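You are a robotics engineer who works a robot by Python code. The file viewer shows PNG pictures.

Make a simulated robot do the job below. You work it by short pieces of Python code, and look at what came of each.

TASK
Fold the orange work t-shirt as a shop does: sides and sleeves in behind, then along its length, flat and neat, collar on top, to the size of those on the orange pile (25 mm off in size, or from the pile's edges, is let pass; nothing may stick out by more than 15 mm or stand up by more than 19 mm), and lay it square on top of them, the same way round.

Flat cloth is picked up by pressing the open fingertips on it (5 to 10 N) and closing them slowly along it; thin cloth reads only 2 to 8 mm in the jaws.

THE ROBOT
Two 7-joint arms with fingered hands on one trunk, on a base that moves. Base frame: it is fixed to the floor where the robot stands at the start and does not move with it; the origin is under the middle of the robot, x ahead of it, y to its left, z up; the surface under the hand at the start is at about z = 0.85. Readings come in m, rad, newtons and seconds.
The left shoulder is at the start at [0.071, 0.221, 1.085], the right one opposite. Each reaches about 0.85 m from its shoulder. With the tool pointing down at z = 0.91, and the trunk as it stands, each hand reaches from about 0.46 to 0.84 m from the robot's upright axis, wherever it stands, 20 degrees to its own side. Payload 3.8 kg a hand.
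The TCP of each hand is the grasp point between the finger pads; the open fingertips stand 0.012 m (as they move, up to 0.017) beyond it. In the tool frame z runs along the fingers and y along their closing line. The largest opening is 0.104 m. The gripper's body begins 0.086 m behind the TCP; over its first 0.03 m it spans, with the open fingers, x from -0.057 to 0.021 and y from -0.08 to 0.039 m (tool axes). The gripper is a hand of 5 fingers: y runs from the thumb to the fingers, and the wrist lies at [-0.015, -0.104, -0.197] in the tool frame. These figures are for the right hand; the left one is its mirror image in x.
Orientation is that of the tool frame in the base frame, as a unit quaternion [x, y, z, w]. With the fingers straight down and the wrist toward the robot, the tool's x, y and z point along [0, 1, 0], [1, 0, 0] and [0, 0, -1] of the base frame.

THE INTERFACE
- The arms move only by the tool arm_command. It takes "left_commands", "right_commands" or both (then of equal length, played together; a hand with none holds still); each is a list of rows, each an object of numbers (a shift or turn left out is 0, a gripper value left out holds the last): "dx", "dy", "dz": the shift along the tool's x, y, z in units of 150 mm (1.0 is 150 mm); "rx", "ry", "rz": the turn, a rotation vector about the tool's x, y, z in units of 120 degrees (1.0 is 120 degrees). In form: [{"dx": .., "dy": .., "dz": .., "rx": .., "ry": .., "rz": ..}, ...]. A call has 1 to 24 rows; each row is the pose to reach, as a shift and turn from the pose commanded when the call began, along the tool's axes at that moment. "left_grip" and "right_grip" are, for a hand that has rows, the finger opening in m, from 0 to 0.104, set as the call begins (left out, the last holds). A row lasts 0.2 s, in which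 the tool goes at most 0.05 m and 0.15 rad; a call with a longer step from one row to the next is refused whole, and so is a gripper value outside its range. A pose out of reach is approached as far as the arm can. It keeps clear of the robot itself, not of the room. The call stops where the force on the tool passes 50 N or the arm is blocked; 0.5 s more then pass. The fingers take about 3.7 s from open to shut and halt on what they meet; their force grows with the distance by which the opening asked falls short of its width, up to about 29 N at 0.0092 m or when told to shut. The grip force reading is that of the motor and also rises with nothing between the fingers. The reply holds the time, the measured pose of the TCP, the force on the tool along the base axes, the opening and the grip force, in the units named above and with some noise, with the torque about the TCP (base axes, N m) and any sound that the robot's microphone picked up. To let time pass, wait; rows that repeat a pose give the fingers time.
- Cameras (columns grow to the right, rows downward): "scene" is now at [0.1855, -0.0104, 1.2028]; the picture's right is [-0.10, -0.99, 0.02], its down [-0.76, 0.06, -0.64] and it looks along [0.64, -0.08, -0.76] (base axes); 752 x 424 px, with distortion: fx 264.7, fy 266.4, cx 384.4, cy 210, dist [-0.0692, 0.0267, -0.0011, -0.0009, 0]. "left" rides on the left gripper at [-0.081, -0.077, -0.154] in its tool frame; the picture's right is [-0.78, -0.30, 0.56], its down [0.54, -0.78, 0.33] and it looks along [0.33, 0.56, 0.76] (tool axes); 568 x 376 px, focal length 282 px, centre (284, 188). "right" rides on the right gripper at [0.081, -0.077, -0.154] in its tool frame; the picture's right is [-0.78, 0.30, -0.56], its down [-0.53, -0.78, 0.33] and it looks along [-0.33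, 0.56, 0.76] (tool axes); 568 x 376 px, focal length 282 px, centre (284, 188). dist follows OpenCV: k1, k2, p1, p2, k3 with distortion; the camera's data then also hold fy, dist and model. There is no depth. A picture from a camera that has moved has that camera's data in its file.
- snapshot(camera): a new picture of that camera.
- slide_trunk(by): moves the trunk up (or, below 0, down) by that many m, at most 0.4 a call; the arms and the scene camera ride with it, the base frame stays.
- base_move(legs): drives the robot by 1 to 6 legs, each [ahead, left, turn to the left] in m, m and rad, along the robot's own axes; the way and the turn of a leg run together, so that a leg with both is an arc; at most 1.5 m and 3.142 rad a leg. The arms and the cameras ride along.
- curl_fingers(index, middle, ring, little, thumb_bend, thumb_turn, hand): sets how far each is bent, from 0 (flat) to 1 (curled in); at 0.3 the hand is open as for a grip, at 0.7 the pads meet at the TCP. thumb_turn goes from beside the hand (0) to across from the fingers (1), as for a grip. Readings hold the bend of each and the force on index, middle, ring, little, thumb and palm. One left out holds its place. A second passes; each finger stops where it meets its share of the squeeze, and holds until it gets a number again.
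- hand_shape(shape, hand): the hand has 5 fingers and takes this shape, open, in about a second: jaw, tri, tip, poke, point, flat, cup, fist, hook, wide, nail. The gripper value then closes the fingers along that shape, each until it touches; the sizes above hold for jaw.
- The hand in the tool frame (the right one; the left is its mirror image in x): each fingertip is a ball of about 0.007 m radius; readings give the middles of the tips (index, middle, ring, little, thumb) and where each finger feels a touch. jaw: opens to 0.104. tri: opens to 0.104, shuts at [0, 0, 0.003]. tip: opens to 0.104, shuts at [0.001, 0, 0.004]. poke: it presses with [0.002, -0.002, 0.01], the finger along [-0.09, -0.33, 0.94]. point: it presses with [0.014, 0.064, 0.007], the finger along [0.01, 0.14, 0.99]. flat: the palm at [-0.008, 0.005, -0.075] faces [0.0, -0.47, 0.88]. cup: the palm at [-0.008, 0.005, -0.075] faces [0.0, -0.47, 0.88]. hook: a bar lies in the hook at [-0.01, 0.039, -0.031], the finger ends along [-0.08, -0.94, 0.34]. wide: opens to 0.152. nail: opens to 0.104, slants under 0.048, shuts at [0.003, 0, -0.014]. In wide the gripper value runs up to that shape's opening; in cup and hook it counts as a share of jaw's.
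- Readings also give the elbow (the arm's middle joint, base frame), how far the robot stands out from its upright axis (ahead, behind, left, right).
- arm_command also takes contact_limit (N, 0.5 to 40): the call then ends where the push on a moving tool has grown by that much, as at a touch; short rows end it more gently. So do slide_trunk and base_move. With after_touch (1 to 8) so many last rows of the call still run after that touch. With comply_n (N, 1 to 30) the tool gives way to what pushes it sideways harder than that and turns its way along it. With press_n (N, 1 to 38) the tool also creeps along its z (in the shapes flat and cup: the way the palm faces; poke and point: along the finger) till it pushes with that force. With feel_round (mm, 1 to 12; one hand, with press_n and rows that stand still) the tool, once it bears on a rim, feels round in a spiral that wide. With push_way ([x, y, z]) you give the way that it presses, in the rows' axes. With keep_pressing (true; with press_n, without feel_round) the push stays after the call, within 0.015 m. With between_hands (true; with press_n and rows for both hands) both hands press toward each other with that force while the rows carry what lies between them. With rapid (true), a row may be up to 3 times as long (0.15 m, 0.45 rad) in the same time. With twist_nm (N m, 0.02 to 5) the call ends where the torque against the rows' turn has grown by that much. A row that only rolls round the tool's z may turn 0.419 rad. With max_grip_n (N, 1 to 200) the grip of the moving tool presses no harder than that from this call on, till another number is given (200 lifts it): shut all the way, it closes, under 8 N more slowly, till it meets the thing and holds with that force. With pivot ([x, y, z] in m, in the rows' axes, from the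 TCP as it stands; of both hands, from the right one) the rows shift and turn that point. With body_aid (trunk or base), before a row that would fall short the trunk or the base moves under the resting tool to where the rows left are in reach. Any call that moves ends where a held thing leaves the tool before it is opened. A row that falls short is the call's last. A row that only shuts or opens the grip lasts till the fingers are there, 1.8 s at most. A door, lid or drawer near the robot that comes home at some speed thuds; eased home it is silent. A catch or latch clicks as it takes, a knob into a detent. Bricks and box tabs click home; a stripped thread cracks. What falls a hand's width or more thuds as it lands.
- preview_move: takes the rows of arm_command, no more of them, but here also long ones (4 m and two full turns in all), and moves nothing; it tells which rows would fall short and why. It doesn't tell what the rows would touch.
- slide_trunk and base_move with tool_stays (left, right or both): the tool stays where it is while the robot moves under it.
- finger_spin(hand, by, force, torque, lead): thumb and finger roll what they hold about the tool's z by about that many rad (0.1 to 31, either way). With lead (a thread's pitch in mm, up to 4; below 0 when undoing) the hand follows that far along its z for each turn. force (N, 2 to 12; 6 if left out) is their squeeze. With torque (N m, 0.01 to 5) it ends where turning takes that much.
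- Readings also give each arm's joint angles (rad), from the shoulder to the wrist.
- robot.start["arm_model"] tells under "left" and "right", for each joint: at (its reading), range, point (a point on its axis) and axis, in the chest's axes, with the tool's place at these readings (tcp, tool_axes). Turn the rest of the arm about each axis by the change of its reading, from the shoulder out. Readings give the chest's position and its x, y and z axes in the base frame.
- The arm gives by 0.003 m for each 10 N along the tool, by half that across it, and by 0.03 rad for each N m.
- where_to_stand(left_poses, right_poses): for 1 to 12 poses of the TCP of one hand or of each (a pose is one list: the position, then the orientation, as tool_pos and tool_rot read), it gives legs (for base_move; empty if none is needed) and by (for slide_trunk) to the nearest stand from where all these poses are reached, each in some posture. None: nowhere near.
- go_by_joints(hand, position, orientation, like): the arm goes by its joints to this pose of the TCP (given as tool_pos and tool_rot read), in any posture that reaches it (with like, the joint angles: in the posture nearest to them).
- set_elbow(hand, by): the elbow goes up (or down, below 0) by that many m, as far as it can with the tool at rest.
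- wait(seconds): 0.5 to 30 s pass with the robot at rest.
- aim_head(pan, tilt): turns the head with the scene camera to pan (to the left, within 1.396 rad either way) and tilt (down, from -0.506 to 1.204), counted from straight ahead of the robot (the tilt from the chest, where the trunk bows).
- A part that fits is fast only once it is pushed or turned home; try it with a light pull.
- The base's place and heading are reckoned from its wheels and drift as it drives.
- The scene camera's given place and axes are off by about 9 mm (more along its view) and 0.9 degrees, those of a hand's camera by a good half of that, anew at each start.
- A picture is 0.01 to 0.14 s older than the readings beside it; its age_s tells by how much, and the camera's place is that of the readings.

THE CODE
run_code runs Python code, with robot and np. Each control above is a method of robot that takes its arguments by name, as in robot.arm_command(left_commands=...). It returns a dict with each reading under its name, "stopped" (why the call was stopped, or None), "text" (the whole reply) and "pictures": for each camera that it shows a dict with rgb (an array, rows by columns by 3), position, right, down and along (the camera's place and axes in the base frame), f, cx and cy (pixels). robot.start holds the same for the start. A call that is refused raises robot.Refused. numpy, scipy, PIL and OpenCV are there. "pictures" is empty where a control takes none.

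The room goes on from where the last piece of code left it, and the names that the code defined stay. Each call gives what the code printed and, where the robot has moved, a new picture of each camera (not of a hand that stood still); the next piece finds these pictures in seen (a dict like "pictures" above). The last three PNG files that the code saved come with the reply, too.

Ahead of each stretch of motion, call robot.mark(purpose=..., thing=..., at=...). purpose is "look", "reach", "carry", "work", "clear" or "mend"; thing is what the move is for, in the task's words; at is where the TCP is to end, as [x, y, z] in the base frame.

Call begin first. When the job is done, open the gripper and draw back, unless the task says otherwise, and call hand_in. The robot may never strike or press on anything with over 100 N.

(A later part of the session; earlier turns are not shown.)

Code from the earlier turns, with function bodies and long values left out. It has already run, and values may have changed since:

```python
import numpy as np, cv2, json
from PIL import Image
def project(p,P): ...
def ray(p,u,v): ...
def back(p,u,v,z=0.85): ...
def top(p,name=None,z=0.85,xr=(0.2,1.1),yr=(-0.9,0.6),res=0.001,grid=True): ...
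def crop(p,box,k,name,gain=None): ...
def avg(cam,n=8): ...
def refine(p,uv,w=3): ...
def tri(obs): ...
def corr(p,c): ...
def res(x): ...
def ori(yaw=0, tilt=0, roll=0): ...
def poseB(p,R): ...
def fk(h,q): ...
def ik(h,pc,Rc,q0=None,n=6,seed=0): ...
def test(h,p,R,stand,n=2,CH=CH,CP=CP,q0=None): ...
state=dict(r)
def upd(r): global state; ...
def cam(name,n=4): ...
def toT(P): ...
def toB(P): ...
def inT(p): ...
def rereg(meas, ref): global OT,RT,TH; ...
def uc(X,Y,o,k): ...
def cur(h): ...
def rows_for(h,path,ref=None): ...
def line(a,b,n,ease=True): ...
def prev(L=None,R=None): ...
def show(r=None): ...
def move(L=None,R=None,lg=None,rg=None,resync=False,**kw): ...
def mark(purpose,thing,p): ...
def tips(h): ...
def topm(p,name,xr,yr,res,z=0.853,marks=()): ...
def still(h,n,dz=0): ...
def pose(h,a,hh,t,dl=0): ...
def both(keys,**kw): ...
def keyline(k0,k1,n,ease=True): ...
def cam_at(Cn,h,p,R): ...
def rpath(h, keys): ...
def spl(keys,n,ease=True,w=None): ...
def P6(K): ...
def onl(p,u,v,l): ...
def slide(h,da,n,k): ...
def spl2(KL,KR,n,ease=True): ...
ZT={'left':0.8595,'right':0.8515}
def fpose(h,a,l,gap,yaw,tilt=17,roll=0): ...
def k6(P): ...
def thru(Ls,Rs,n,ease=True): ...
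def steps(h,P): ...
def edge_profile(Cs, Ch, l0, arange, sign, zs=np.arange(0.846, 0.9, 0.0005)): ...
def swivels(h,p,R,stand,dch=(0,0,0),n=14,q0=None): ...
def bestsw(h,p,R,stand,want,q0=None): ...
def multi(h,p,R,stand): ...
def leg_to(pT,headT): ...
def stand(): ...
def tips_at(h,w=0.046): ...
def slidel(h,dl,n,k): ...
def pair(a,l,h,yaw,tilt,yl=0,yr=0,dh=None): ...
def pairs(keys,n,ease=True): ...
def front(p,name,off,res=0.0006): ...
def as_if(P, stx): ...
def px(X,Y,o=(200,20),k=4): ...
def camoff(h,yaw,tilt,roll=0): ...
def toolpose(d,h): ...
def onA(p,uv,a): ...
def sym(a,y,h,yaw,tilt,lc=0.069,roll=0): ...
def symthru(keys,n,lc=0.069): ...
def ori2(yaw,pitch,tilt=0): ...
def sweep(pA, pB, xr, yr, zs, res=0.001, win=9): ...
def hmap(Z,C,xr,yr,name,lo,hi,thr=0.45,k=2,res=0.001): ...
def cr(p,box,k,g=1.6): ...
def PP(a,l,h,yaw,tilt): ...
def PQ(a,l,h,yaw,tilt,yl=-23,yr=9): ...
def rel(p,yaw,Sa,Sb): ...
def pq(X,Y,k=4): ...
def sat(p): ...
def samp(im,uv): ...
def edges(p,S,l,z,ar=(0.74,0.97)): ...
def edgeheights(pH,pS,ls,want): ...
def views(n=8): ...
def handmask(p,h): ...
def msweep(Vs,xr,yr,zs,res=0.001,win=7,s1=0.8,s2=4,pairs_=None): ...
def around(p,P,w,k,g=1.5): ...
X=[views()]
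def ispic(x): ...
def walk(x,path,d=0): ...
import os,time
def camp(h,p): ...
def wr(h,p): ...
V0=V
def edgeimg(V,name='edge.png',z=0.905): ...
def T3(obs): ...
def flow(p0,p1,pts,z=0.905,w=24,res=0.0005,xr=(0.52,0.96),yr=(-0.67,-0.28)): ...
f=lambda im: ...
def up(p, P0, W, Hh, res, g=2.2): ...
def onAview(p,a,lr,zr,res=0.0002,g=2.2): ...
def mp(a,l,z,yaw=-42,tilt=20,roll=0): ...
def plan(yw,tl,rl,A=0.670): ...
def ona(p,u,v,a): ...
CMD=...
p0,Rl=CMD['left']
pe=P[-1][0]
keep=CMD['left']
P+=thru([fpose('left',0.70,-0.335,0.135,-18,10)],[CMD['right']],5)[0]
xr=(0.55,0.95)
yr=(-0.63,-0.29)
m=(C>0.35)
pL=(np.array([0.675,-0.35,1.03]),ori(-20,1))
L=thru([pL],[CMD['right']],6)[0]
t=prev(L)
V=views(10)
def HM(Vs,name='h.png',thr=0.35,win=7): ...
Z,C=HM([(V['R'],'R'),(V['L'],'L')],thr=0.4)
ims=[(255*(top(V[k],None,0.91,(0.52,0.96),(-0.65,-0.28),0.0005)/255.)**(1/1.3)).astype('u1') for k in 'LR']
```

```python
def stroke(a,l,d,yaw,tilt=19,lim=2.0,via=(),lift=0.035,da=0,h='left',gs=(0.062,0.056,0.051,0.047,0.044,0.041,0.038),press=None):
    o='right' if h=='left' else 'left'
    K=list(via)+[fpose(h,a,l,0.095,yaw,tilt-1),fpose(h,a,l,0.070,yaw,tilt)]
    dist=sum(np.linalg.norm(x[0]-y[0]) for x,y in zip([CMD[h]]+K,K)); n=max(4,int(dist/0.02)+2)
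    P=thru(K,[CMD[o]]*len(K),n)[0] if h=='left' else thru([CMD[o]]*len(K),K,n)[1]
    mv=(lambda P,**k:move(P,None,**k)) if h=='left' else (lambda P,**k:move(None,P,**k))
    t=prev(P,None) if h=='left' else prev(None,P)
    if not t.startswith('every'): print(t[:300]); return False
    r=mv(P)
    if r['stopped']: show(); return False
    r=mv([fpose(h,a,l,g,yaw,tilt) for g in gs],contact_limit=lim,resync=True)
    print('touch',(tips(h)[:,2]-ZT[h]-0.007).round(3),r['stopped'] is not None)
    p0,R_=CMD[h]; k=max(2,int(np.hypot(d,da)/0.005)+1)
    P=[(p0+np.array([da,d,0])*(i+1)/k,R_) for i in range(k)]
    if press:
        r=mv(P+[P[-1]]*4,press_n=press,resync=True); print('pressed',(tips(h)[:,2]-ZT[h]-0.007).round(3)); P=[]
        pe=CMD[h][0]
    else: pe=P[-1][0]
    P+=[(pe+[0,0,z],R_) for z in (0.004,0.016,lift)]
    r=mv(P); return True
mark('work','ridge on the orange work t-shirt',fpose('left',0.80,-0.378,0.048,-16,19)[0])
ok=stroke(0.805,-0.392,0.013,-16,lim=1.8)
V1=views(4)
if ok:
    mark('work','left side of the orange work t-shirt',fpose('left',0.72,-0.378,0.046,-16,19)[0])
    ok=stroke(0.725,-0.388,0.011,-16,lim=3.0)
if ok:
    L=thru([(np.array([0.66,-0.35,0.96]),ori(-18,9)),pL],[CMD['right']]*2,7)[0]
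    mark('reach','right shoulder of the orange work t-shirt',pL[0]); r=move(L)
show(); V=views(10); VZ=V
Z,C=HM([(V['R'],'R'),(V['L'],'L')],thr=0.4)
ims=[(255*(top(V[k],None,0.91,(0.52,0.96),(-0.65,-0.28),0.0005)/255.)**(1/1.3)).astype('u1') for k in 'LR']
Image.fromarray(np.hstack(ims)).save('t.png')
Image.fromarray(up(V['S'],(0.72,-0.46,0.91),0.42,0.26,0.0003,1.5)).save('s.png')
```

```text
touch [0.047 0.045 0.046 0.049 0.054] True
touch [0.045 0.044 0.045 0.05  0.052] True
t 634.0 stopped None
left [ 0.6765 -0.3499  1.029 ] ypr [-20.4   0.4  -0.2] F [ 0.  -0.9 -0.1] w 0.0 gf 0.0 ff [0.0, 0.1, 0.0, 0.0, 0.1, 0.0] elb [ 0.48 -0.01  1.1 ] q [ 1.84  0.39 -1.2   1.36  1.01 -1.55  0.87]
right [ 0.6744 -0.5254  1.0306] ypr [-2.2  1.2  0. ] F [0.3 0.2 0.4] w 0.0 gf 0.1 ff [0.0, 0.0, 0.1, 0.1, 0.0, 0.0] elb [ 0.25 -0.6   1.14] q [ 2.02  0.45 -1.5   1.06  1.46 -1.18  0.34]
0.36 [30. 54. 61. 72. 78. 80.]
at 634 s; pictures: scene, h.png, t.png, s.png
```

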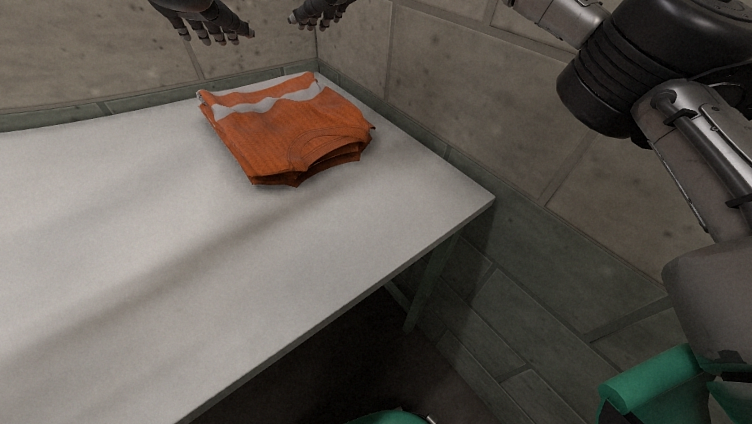

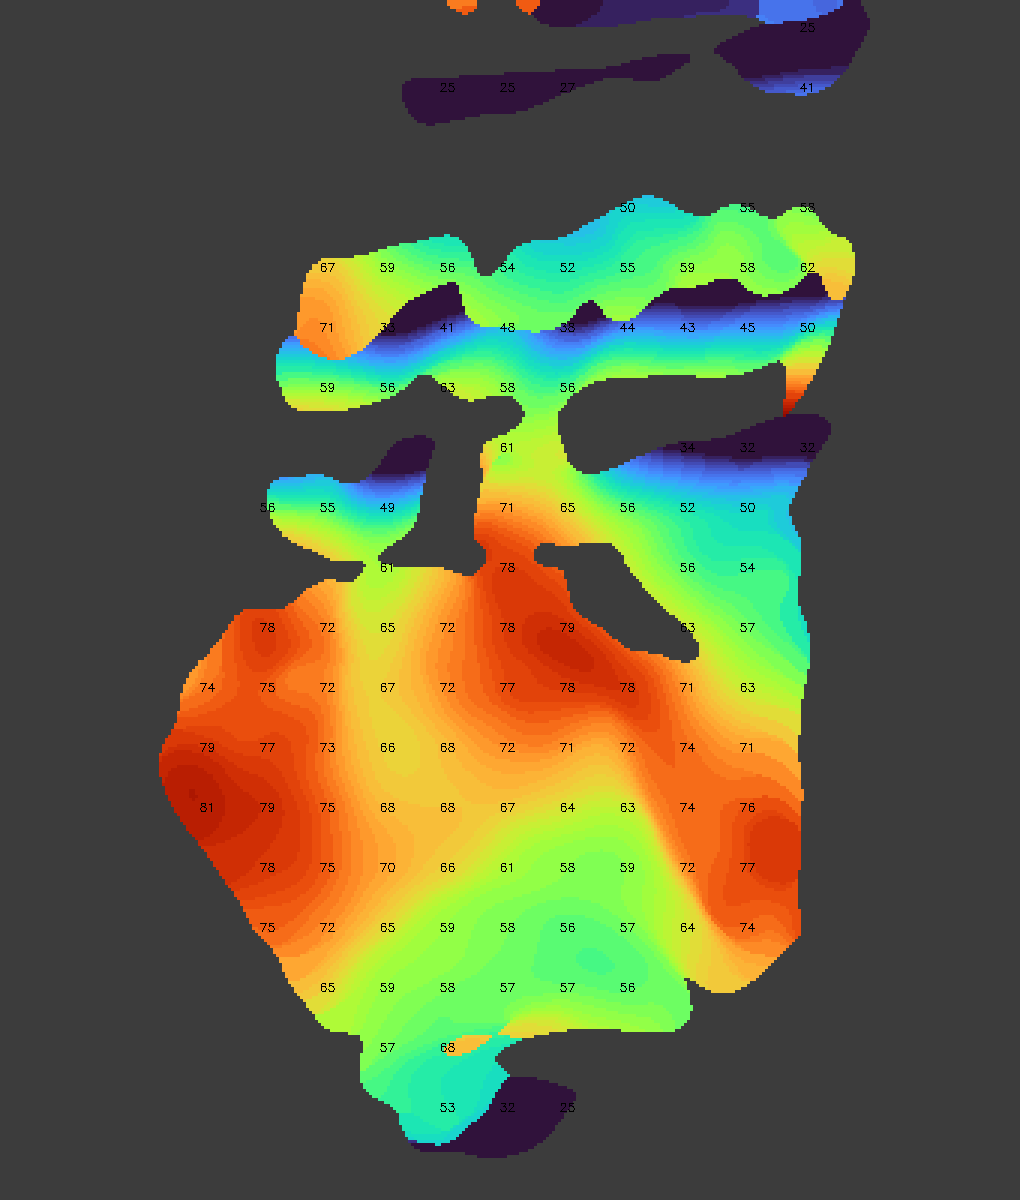

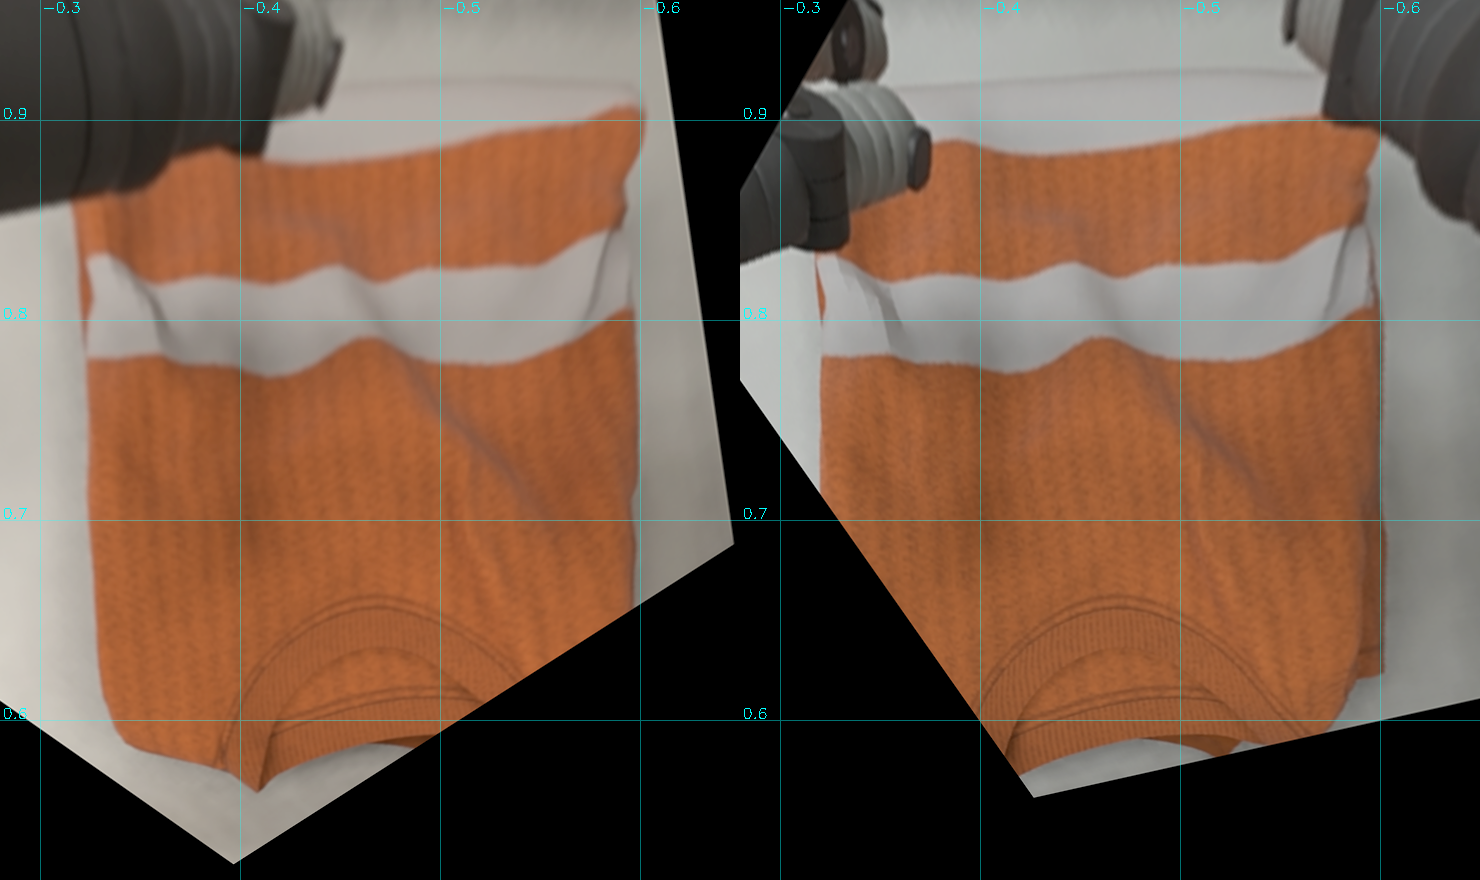

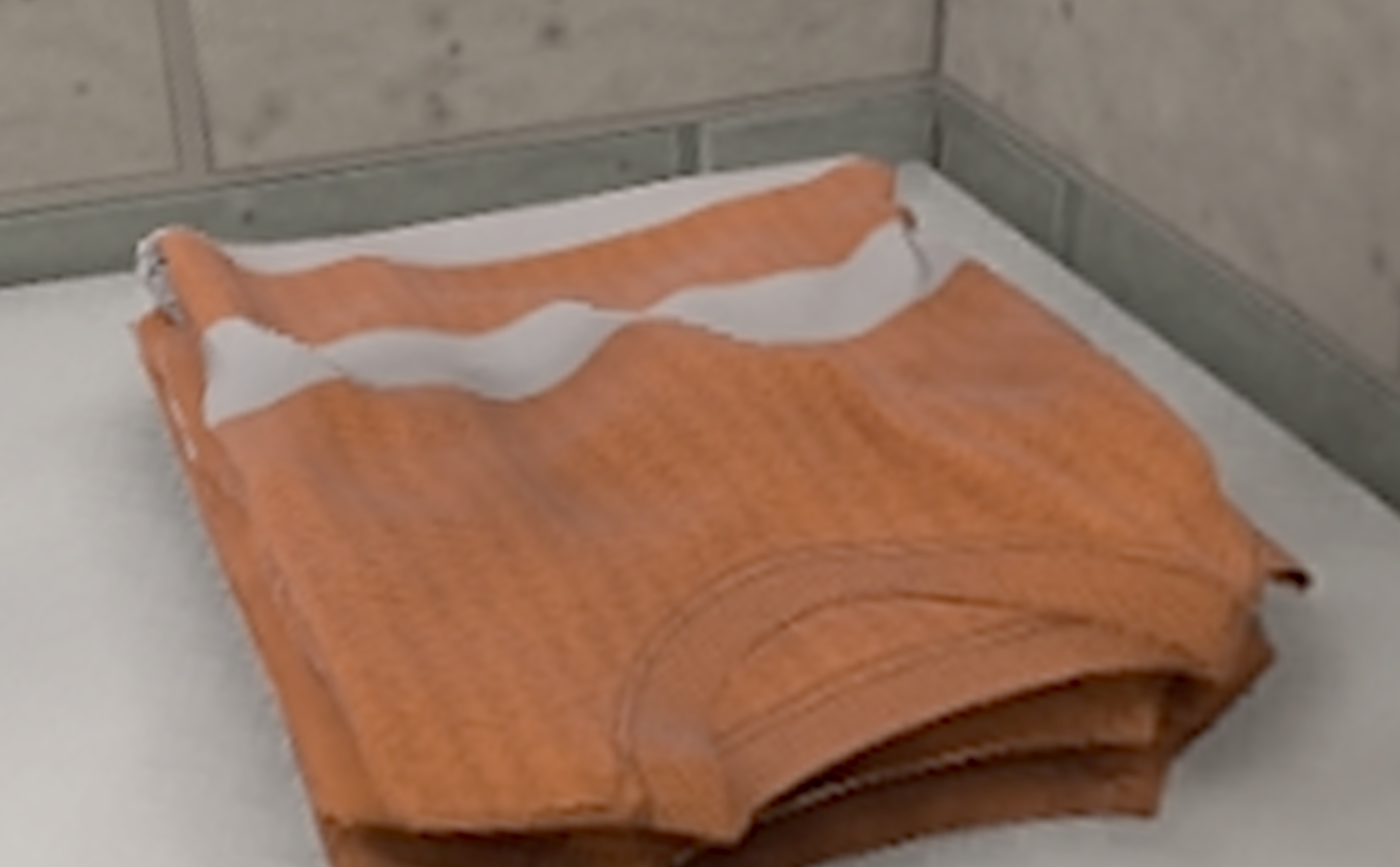

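```python
Z1,C1=HM([(X[1]['R'],'R'),(X[1]['L'],'L')],name='h0.png',thr=0.4)
Z0_,C0_=HM([(V0['R'],'R'),(X[1]['R'],'R')],name='h1.png',thr=0.4)
im=[Image.open(n).resize((765,900)) for n in('h0.png','h1.png')]
Image.fromarray(np.hstack([np.array(i) for i in im])).save('c.png')
os.remove('h0.png'); os.remove('h1.png')
```

```text
0.29 [26. 46. 53. 60. 68. 88.]
0.36 [60. 66. 70. 72. 77. 79.]
at 634 s; pictures: c.png
```

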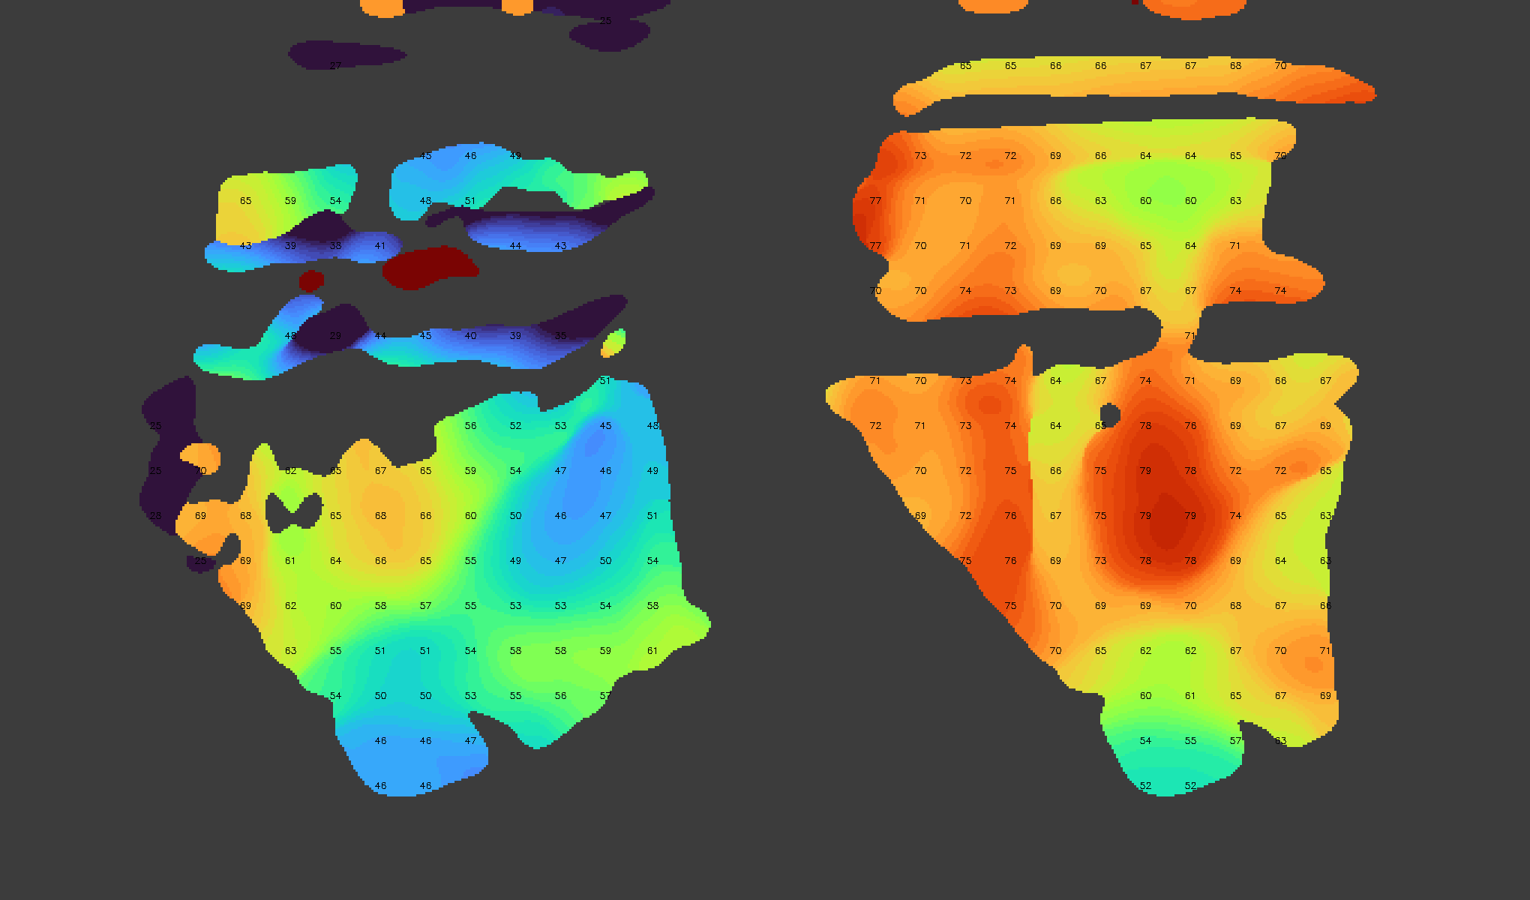

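```python
def stroke2(a,l,d,yaw,tilt=19,F=5.0,via=(),lift=0.04,da=0,h='left',hold=2,g0=0.052):
    o='right' if h=='left' else 'left'
    K=list(via)+[fpose(h,a,l,0.095,yaw,tilt-1),fpose(h,a,l,0.072,yaw,tilt),fpose(h,a,l,g0,yaw,tilt)]
    dist=sum(np.linalg.norm(x[0]-y[0]) for x,y in zip([CMD[h]]+K,K)); n=max(5,int(dist/0.018)+2)
    P=thru(K,[CMD[o]]*len(K),n)[0] if h=='left' else thru([CMD[o]]*len(K),K,n)[1]
    mv=(lambda P,**k:move(P,None,**k)) if h=='left' else (lambda P,**k:move(None,P,**k))
    t=prev(P,None) if h=='left' else prev(None,P)
    if not t.startswith('every'): print(t[:300]); return False
    r=mv(P)
    if r['stopped']: show(); return False
    p0,R_=CMD[h]; k=int(np.hypot(d,da)/0.004)+1 if (d or da) else 0
    P=[(p0,R_)]*5+[(p0+np.array([da,d,0])*(i+1)/k,R_) for i in range(k)]; P+=[P[-1]]*hold
    r=mv(P,press_n=F,resync=True); print('pressed',(tips(h)[:,2]-ZT[h]-0.007).round(3),tips(h)[1].round(3),r['stopped'],np.round(state[h+'_force'],1) if h+'_force' in state else '')
    pe=CMD[h][0]; r=mv([(pe+[0,0,z],R_) for z in (0.005,0.018,lift)]); return True
mark('work','left side of the orange work t-shirt',fpose('left',0.725,-0.334,0.044,-12,19)[0])
ok=stroke2(0.725,-0.344,0.009,-12,F=5.5)
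V1=views(4)
if ok:
    mark('work','left shoulder of the orange work t-shirt',fpose('left',0.64,-0.338,0.042,-14,19)[0])
    ok=stroke2(0.640,-0.357,0.016,-14,F=4.0,da=-0.002)
if ok:
    L=thru([(np.array([0.61,-0.335,0.96]),ori(-18,9)),pL],[CMD['right']]*2,8)[0]
    mark('reach','right shoulder of the orange work t-shirt',pL[0]); r=move(L)
def check():
    global V,Z,C
    V=views(10)
    Z,C=HM([(V['R'],'R'),(V['L'],'L')],thr=0.4)
    ims=[(255*(top(V[k],None,0.91,(0.52,0.96),(-0.65,-0.28),0.0005)/255.)**(1/1.3)).astype('u1') for k in 'LR']
    Image.fromarray(np.hstack(ims)).save('t.png')
    Image.fromarray(up(V['S'],(0.71,-0.46,0.905),0.42,0.28,0.0003,1.5)).save('s.png')
show(); check(); VAA=V
```

```text
pressed [0.043 0.048 0.041 0.047 0.05 ] [ 0.725 -0.336  0.914] None 
pressed [0.041 0.04  0.041 0.046 0.049] [ 0.636 -0.342  0.907] None 
t 649.1 stopped None
left [ 0.6765 -0.3496  1.0277] ypr [-19.6   0.3   0.4] F [-0.  -1.1  0.1] w 0.096 gf 0.0 ff [0.1, 0.1, 0.1, 0.0, 0.1, 0.0] elb [ 0.48 -0.01  1.1 ] q [ 1.83  0.38 -1.18  1.36  0.98 -1.57  0.87]
right [ 0.6745 -0.5255  1.0301] ypr [-2.2  1.2  0. ] F [ 0.4 -0.   0.5] w 0.0 gf 0.1 ff [0.1, 0.1, 0.0, 0.0, 0.0, 0.1] elb [ 0.25 -0.6   1.14] q [ 2.02  0.45 -1.5   1.06  1.46 -1.18  0.34]
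0.37 [29. 53. 60. 70. 76. 78.]
at 649 s; pictures: scene, left, h.png, t.png, s.png
```

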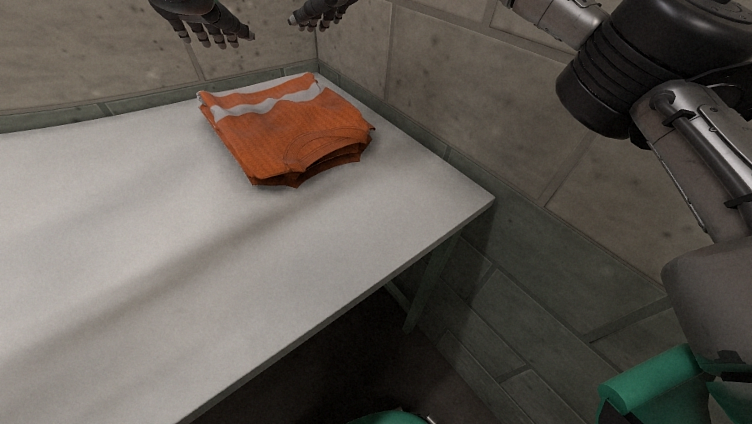

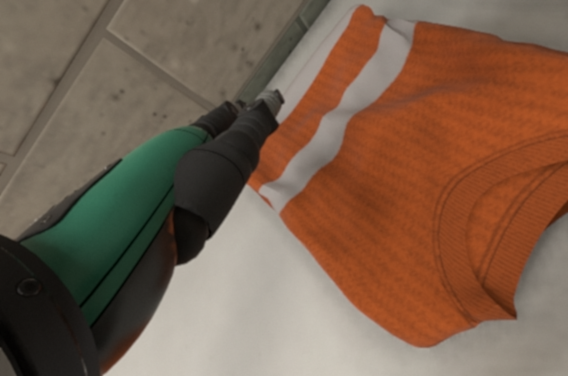

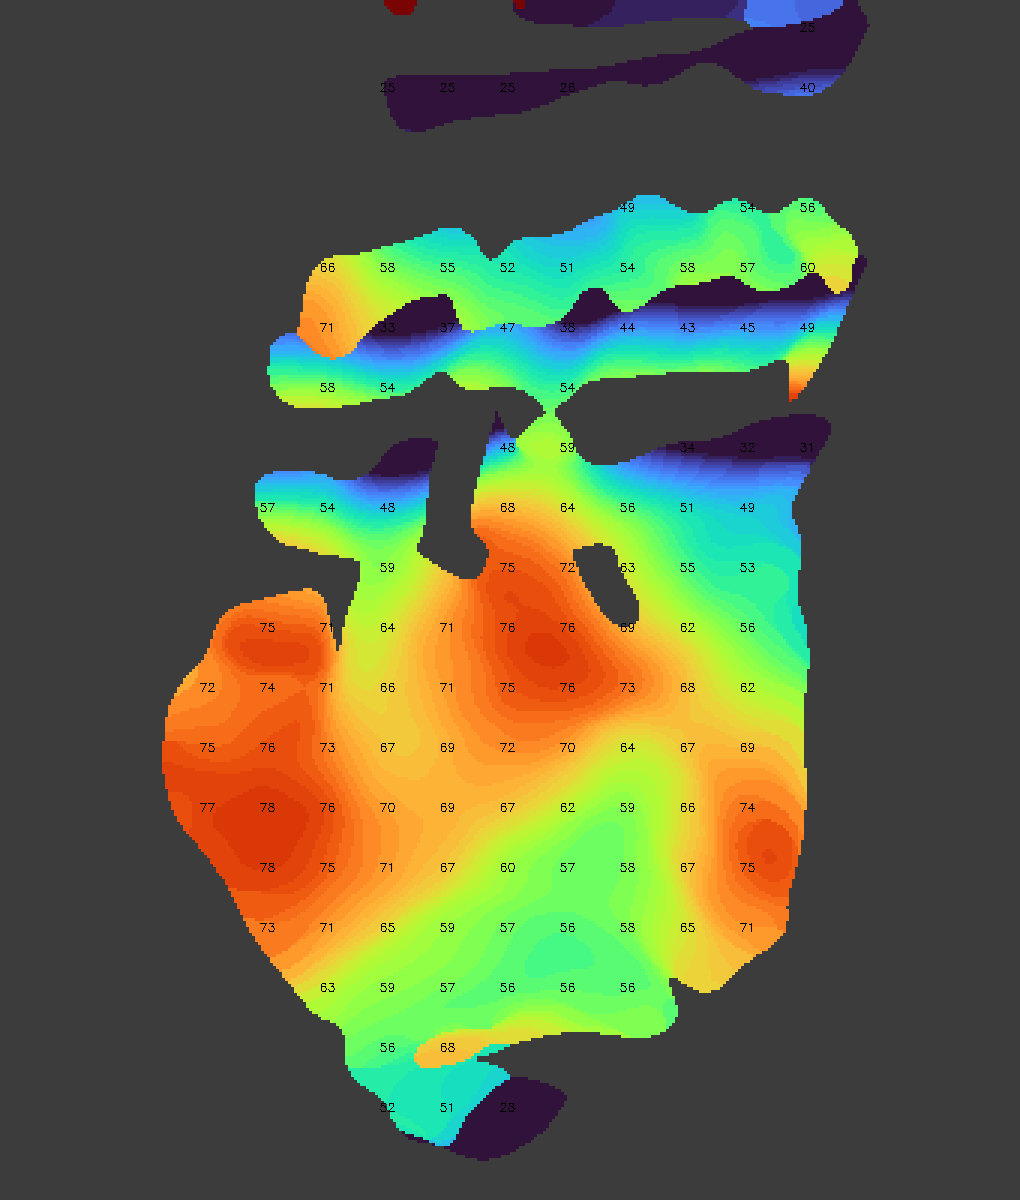

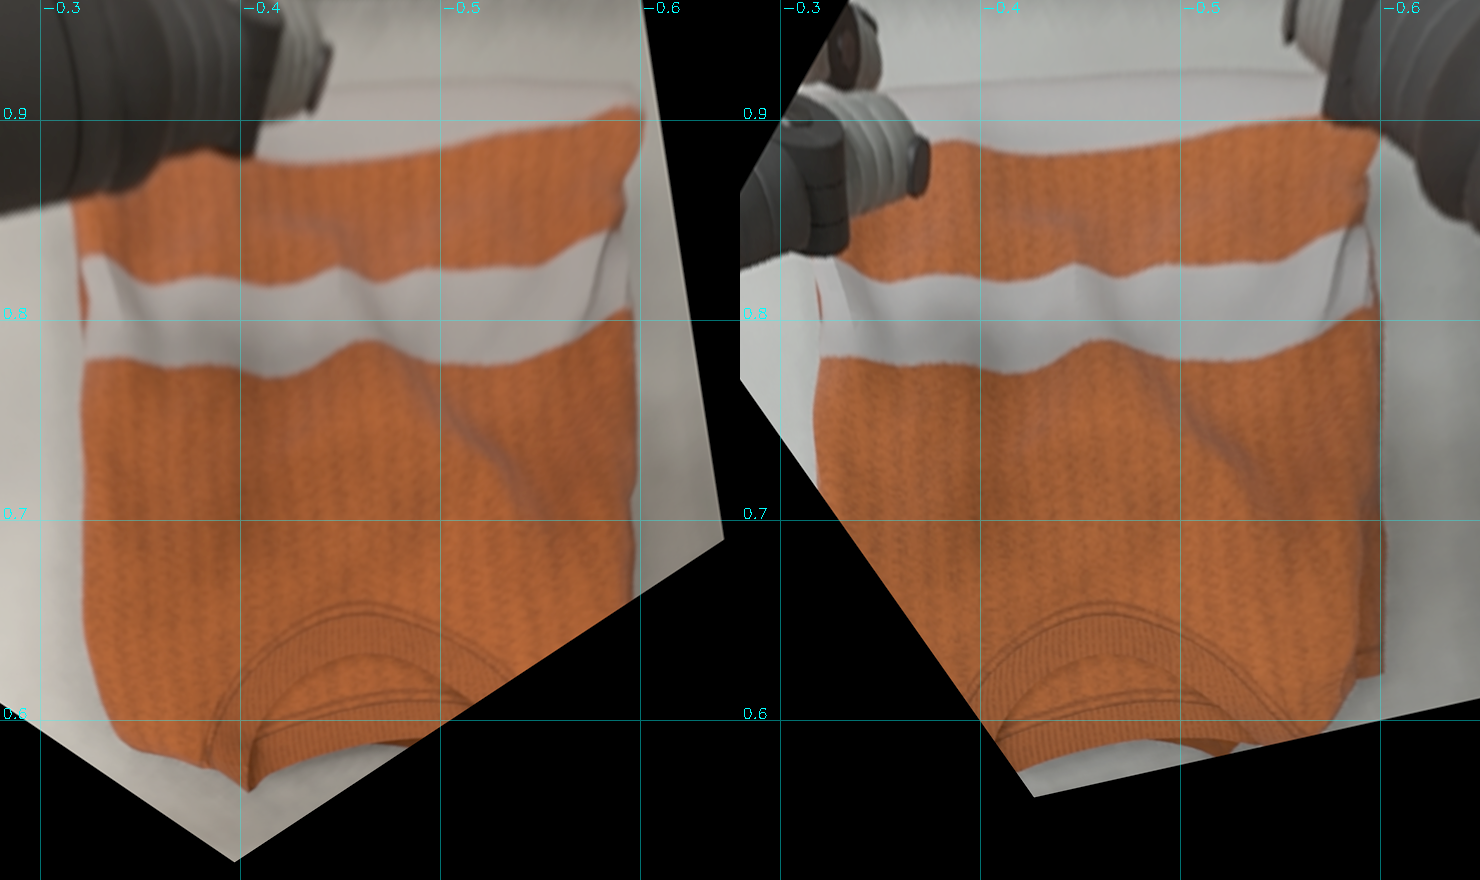

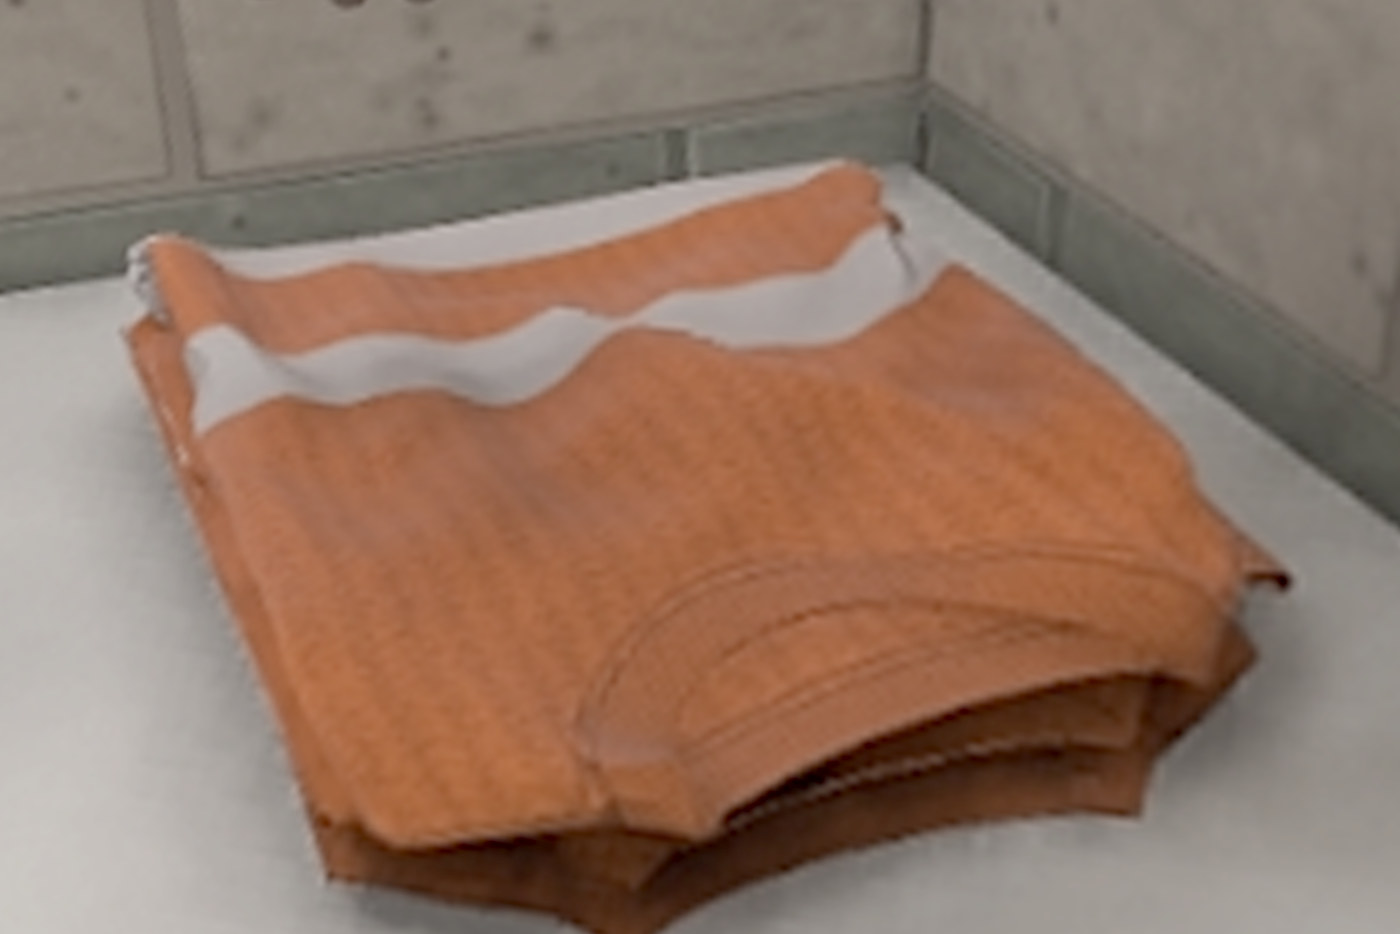

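```python
Wp=[(np.array([0.60,-0.355,0.985]),ori(-24,8)),fpose('left',0.59,-0.42,0.10,-34,19),fpose('left',0.565,-0.465,0.062,-40,26)]
L=thru(Wp,[CMD['right']]*3,14)[0]; t=prev(L); print(t[:200],steps('left',L))
mark('reach','right shoulder of the orange work t-shirt',L[-1][0])
if t.startswith('every'): r=move(L); show()
V=views(16); VAB=V; print(V['L']['position'].round(3))
Image.fromarray(onAview(V['L'],0.60,(-0.63,-0.45),(0.85,0.95),0.00013,2.2)).save('l.png')
Image.fromarray(up(V['S'],(0.63,-0.54,0.905),0.2,0.14,0.00016,1.8)).save('s.png')
```

```text
every row is in reach
left fingertips at the last pose, as now bent (base frame): [[0.339, -0.637, 0.927], [0.363, -0.636, 0.927], [0.378, -0.615, 0.928], [0.385, -0.584, 0.93], [0.291, -0.611, 0.931] (np.float64(0.027), 0.054)
t 652.4 stopped None
left [ 0.4914 -0.4187  0.8635] ypr [-39.5  25.7  -0.1] F [ 0.3 -1.  -0.3] w 0.096 gf 0.1 ff [0.1, 0.0, 0.0, 0.1, 0.0, 0.1] elb [0.47 0.02 1.  ] q [ 1.48  0.48 -1.56  2.12  0.19 -1.33  1.41]
right [ 0.6743 -0.5253  1.0304] ypr [-2.2  1.2  0. ] F [0.1 0.  0.4] w 0.0 gf 0.0 ff [0.1, 0.0, 0.0, 0.0, 0.1, 0.1] elb [ 0.25 -0.6   1.14] q [ 2.02  0.45 -1.5   1.06  1.46 -1.18  0.34]
[ 0.336 -0.393  0.965]
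at 652 s; pictures: scene, left, l.png, s.png
```

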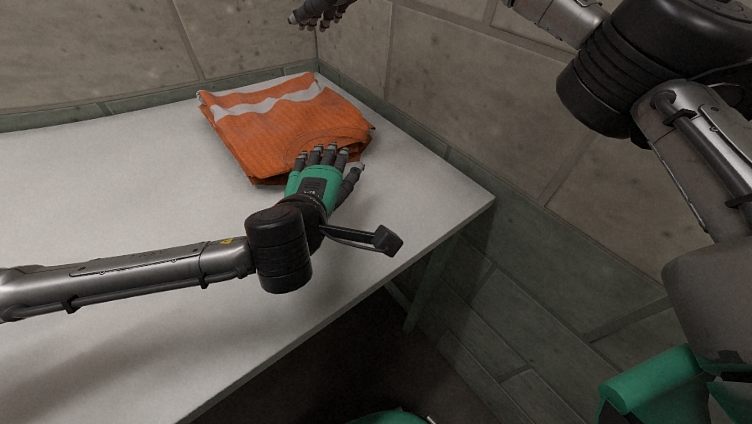

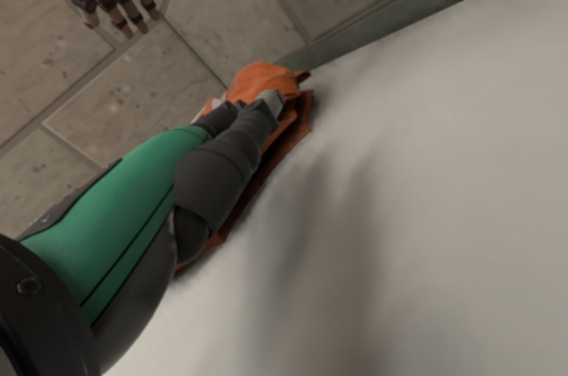

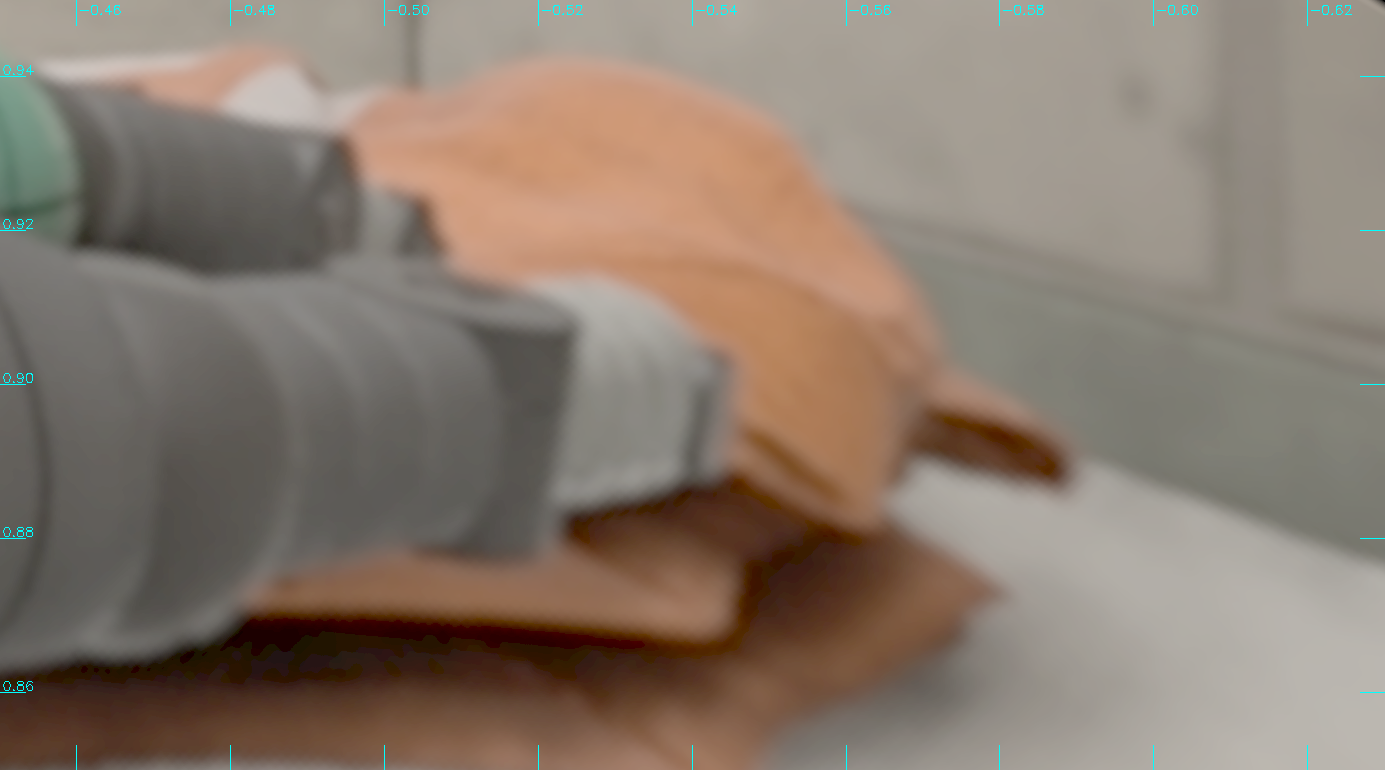

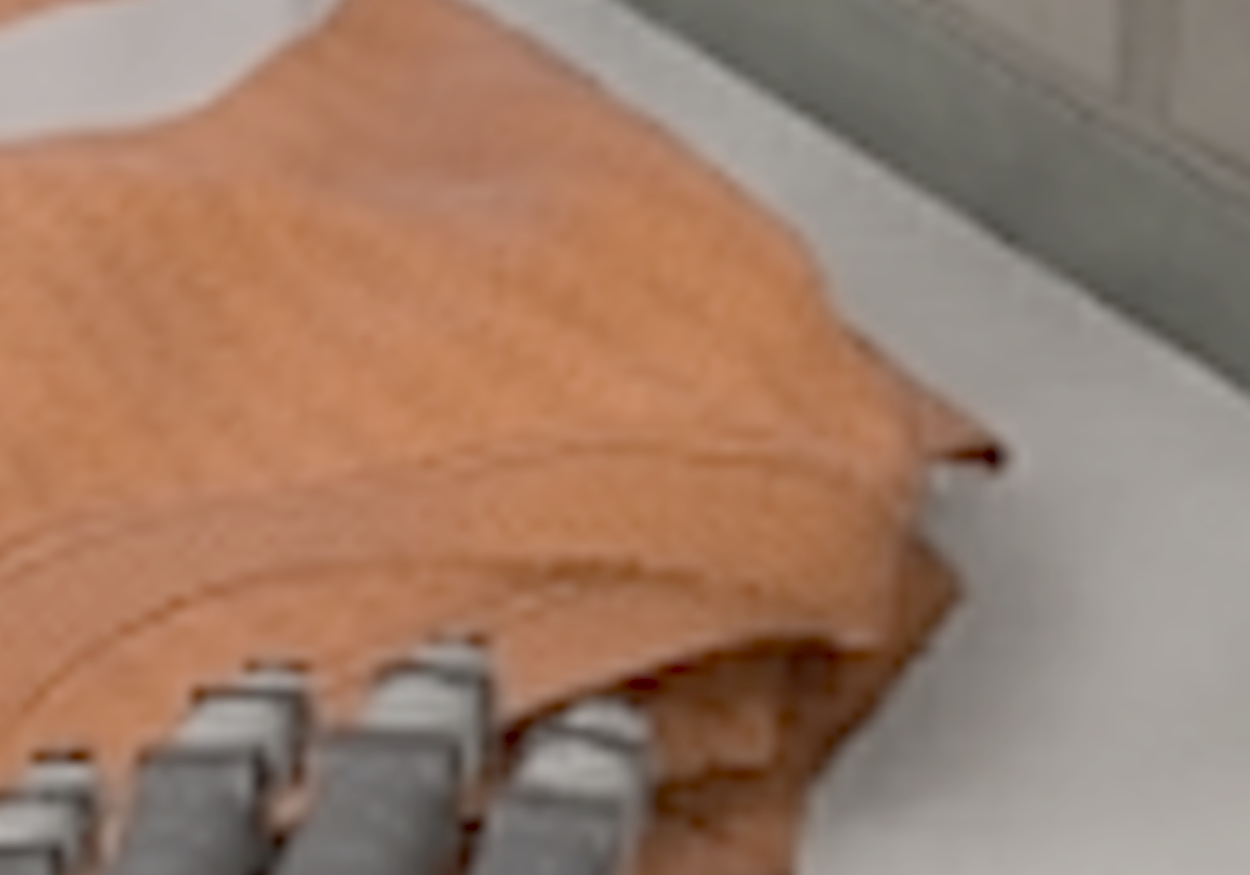

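```python
Wp=[fpose('left',0.585,-0.51,0.092,-36,20),fpose('left',0.63,-0.572,0.092,-31,14),fpose('left',0.638,-0.580,0.072,-30,13),fpose('left',0.638,-0.579,0.054,-30,13)]
P1=thru(Wp,[CMD['right']]*4,13)[0]
P2=[fpose('left',0.638,-0.579+d,0.053,-30,13) for d in (0.003,0.008,0.014,0.020,0.026,0.031,0.033)]
t=prev(P1+P2); print(t[:60],steps('left',P1+P2))
mark('work','right shoulder of the orange work t-shirt',P2[-1][0])
if t.startswith('every'):
    r=move(P1+P2); show(); print(tips('left').round(3))
V=views(10); VAC=V
ims=[(255*(top(v['R'],None,0.90,(0.56,0.76),(-0.64,-0.44),0.0003)/255.)**(1/1.5)).astype('u1') for v in (VAB,V)]
Image.fromarray(np.hstack(ims)).save('t.png')
Image.fromarray(onAview(V['L'],0.60,(-0.63,-0.45),(0.85,0.95),0.00016,2.2)).save('l.png')
Image.fromarray(up(V['S'],(0.63,-0.54,0.905),0.2,0.14,0.0002,1.8)).save('s.png')
```

```text
every row is in reach
left fingertips at the last pose, as n (np.float64(0.019), 0.033)
t 656.9 stopped None
left [ 0.5484 -0.5069  0.8746] ypr [-29.9  12.9   0. ] F [ 0.2 -1.3 -0.2] w 0.096 gf 0.1 ff [0.0, 0.0, 0.1, 0.1, 0.0, 0.1] elb [ 0.46 -0.09  1.02] q [ 1.58  0.1  -1.44  1.51  0.52 -1.37  1.27]
right [ 0.6744 -0.5255  1.0302] ypr [-2.2  1.2  0. ] F [ 0.4 -0.   0.6] w 0.0 gf 0.0 ff [0.0, 0.1, 0.1, 0.1, 0.1, 0.0] elb [ 0.25 -0.6   1.14] q [ 2.02  0.45 -1.5   1.06  1.46 -1.18  0.34]
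[[ 0.619 -0.562  0.92 ]
 [ 0.64  -0.547  0.917]
 [ 0.641 -0.523  0.921]
 [ 0.633 -0.493  0.928]
 [ 0.566 -0.564  0.933]]
at 657 s; pictures: scene, left, t.png, l.png, s.png
```

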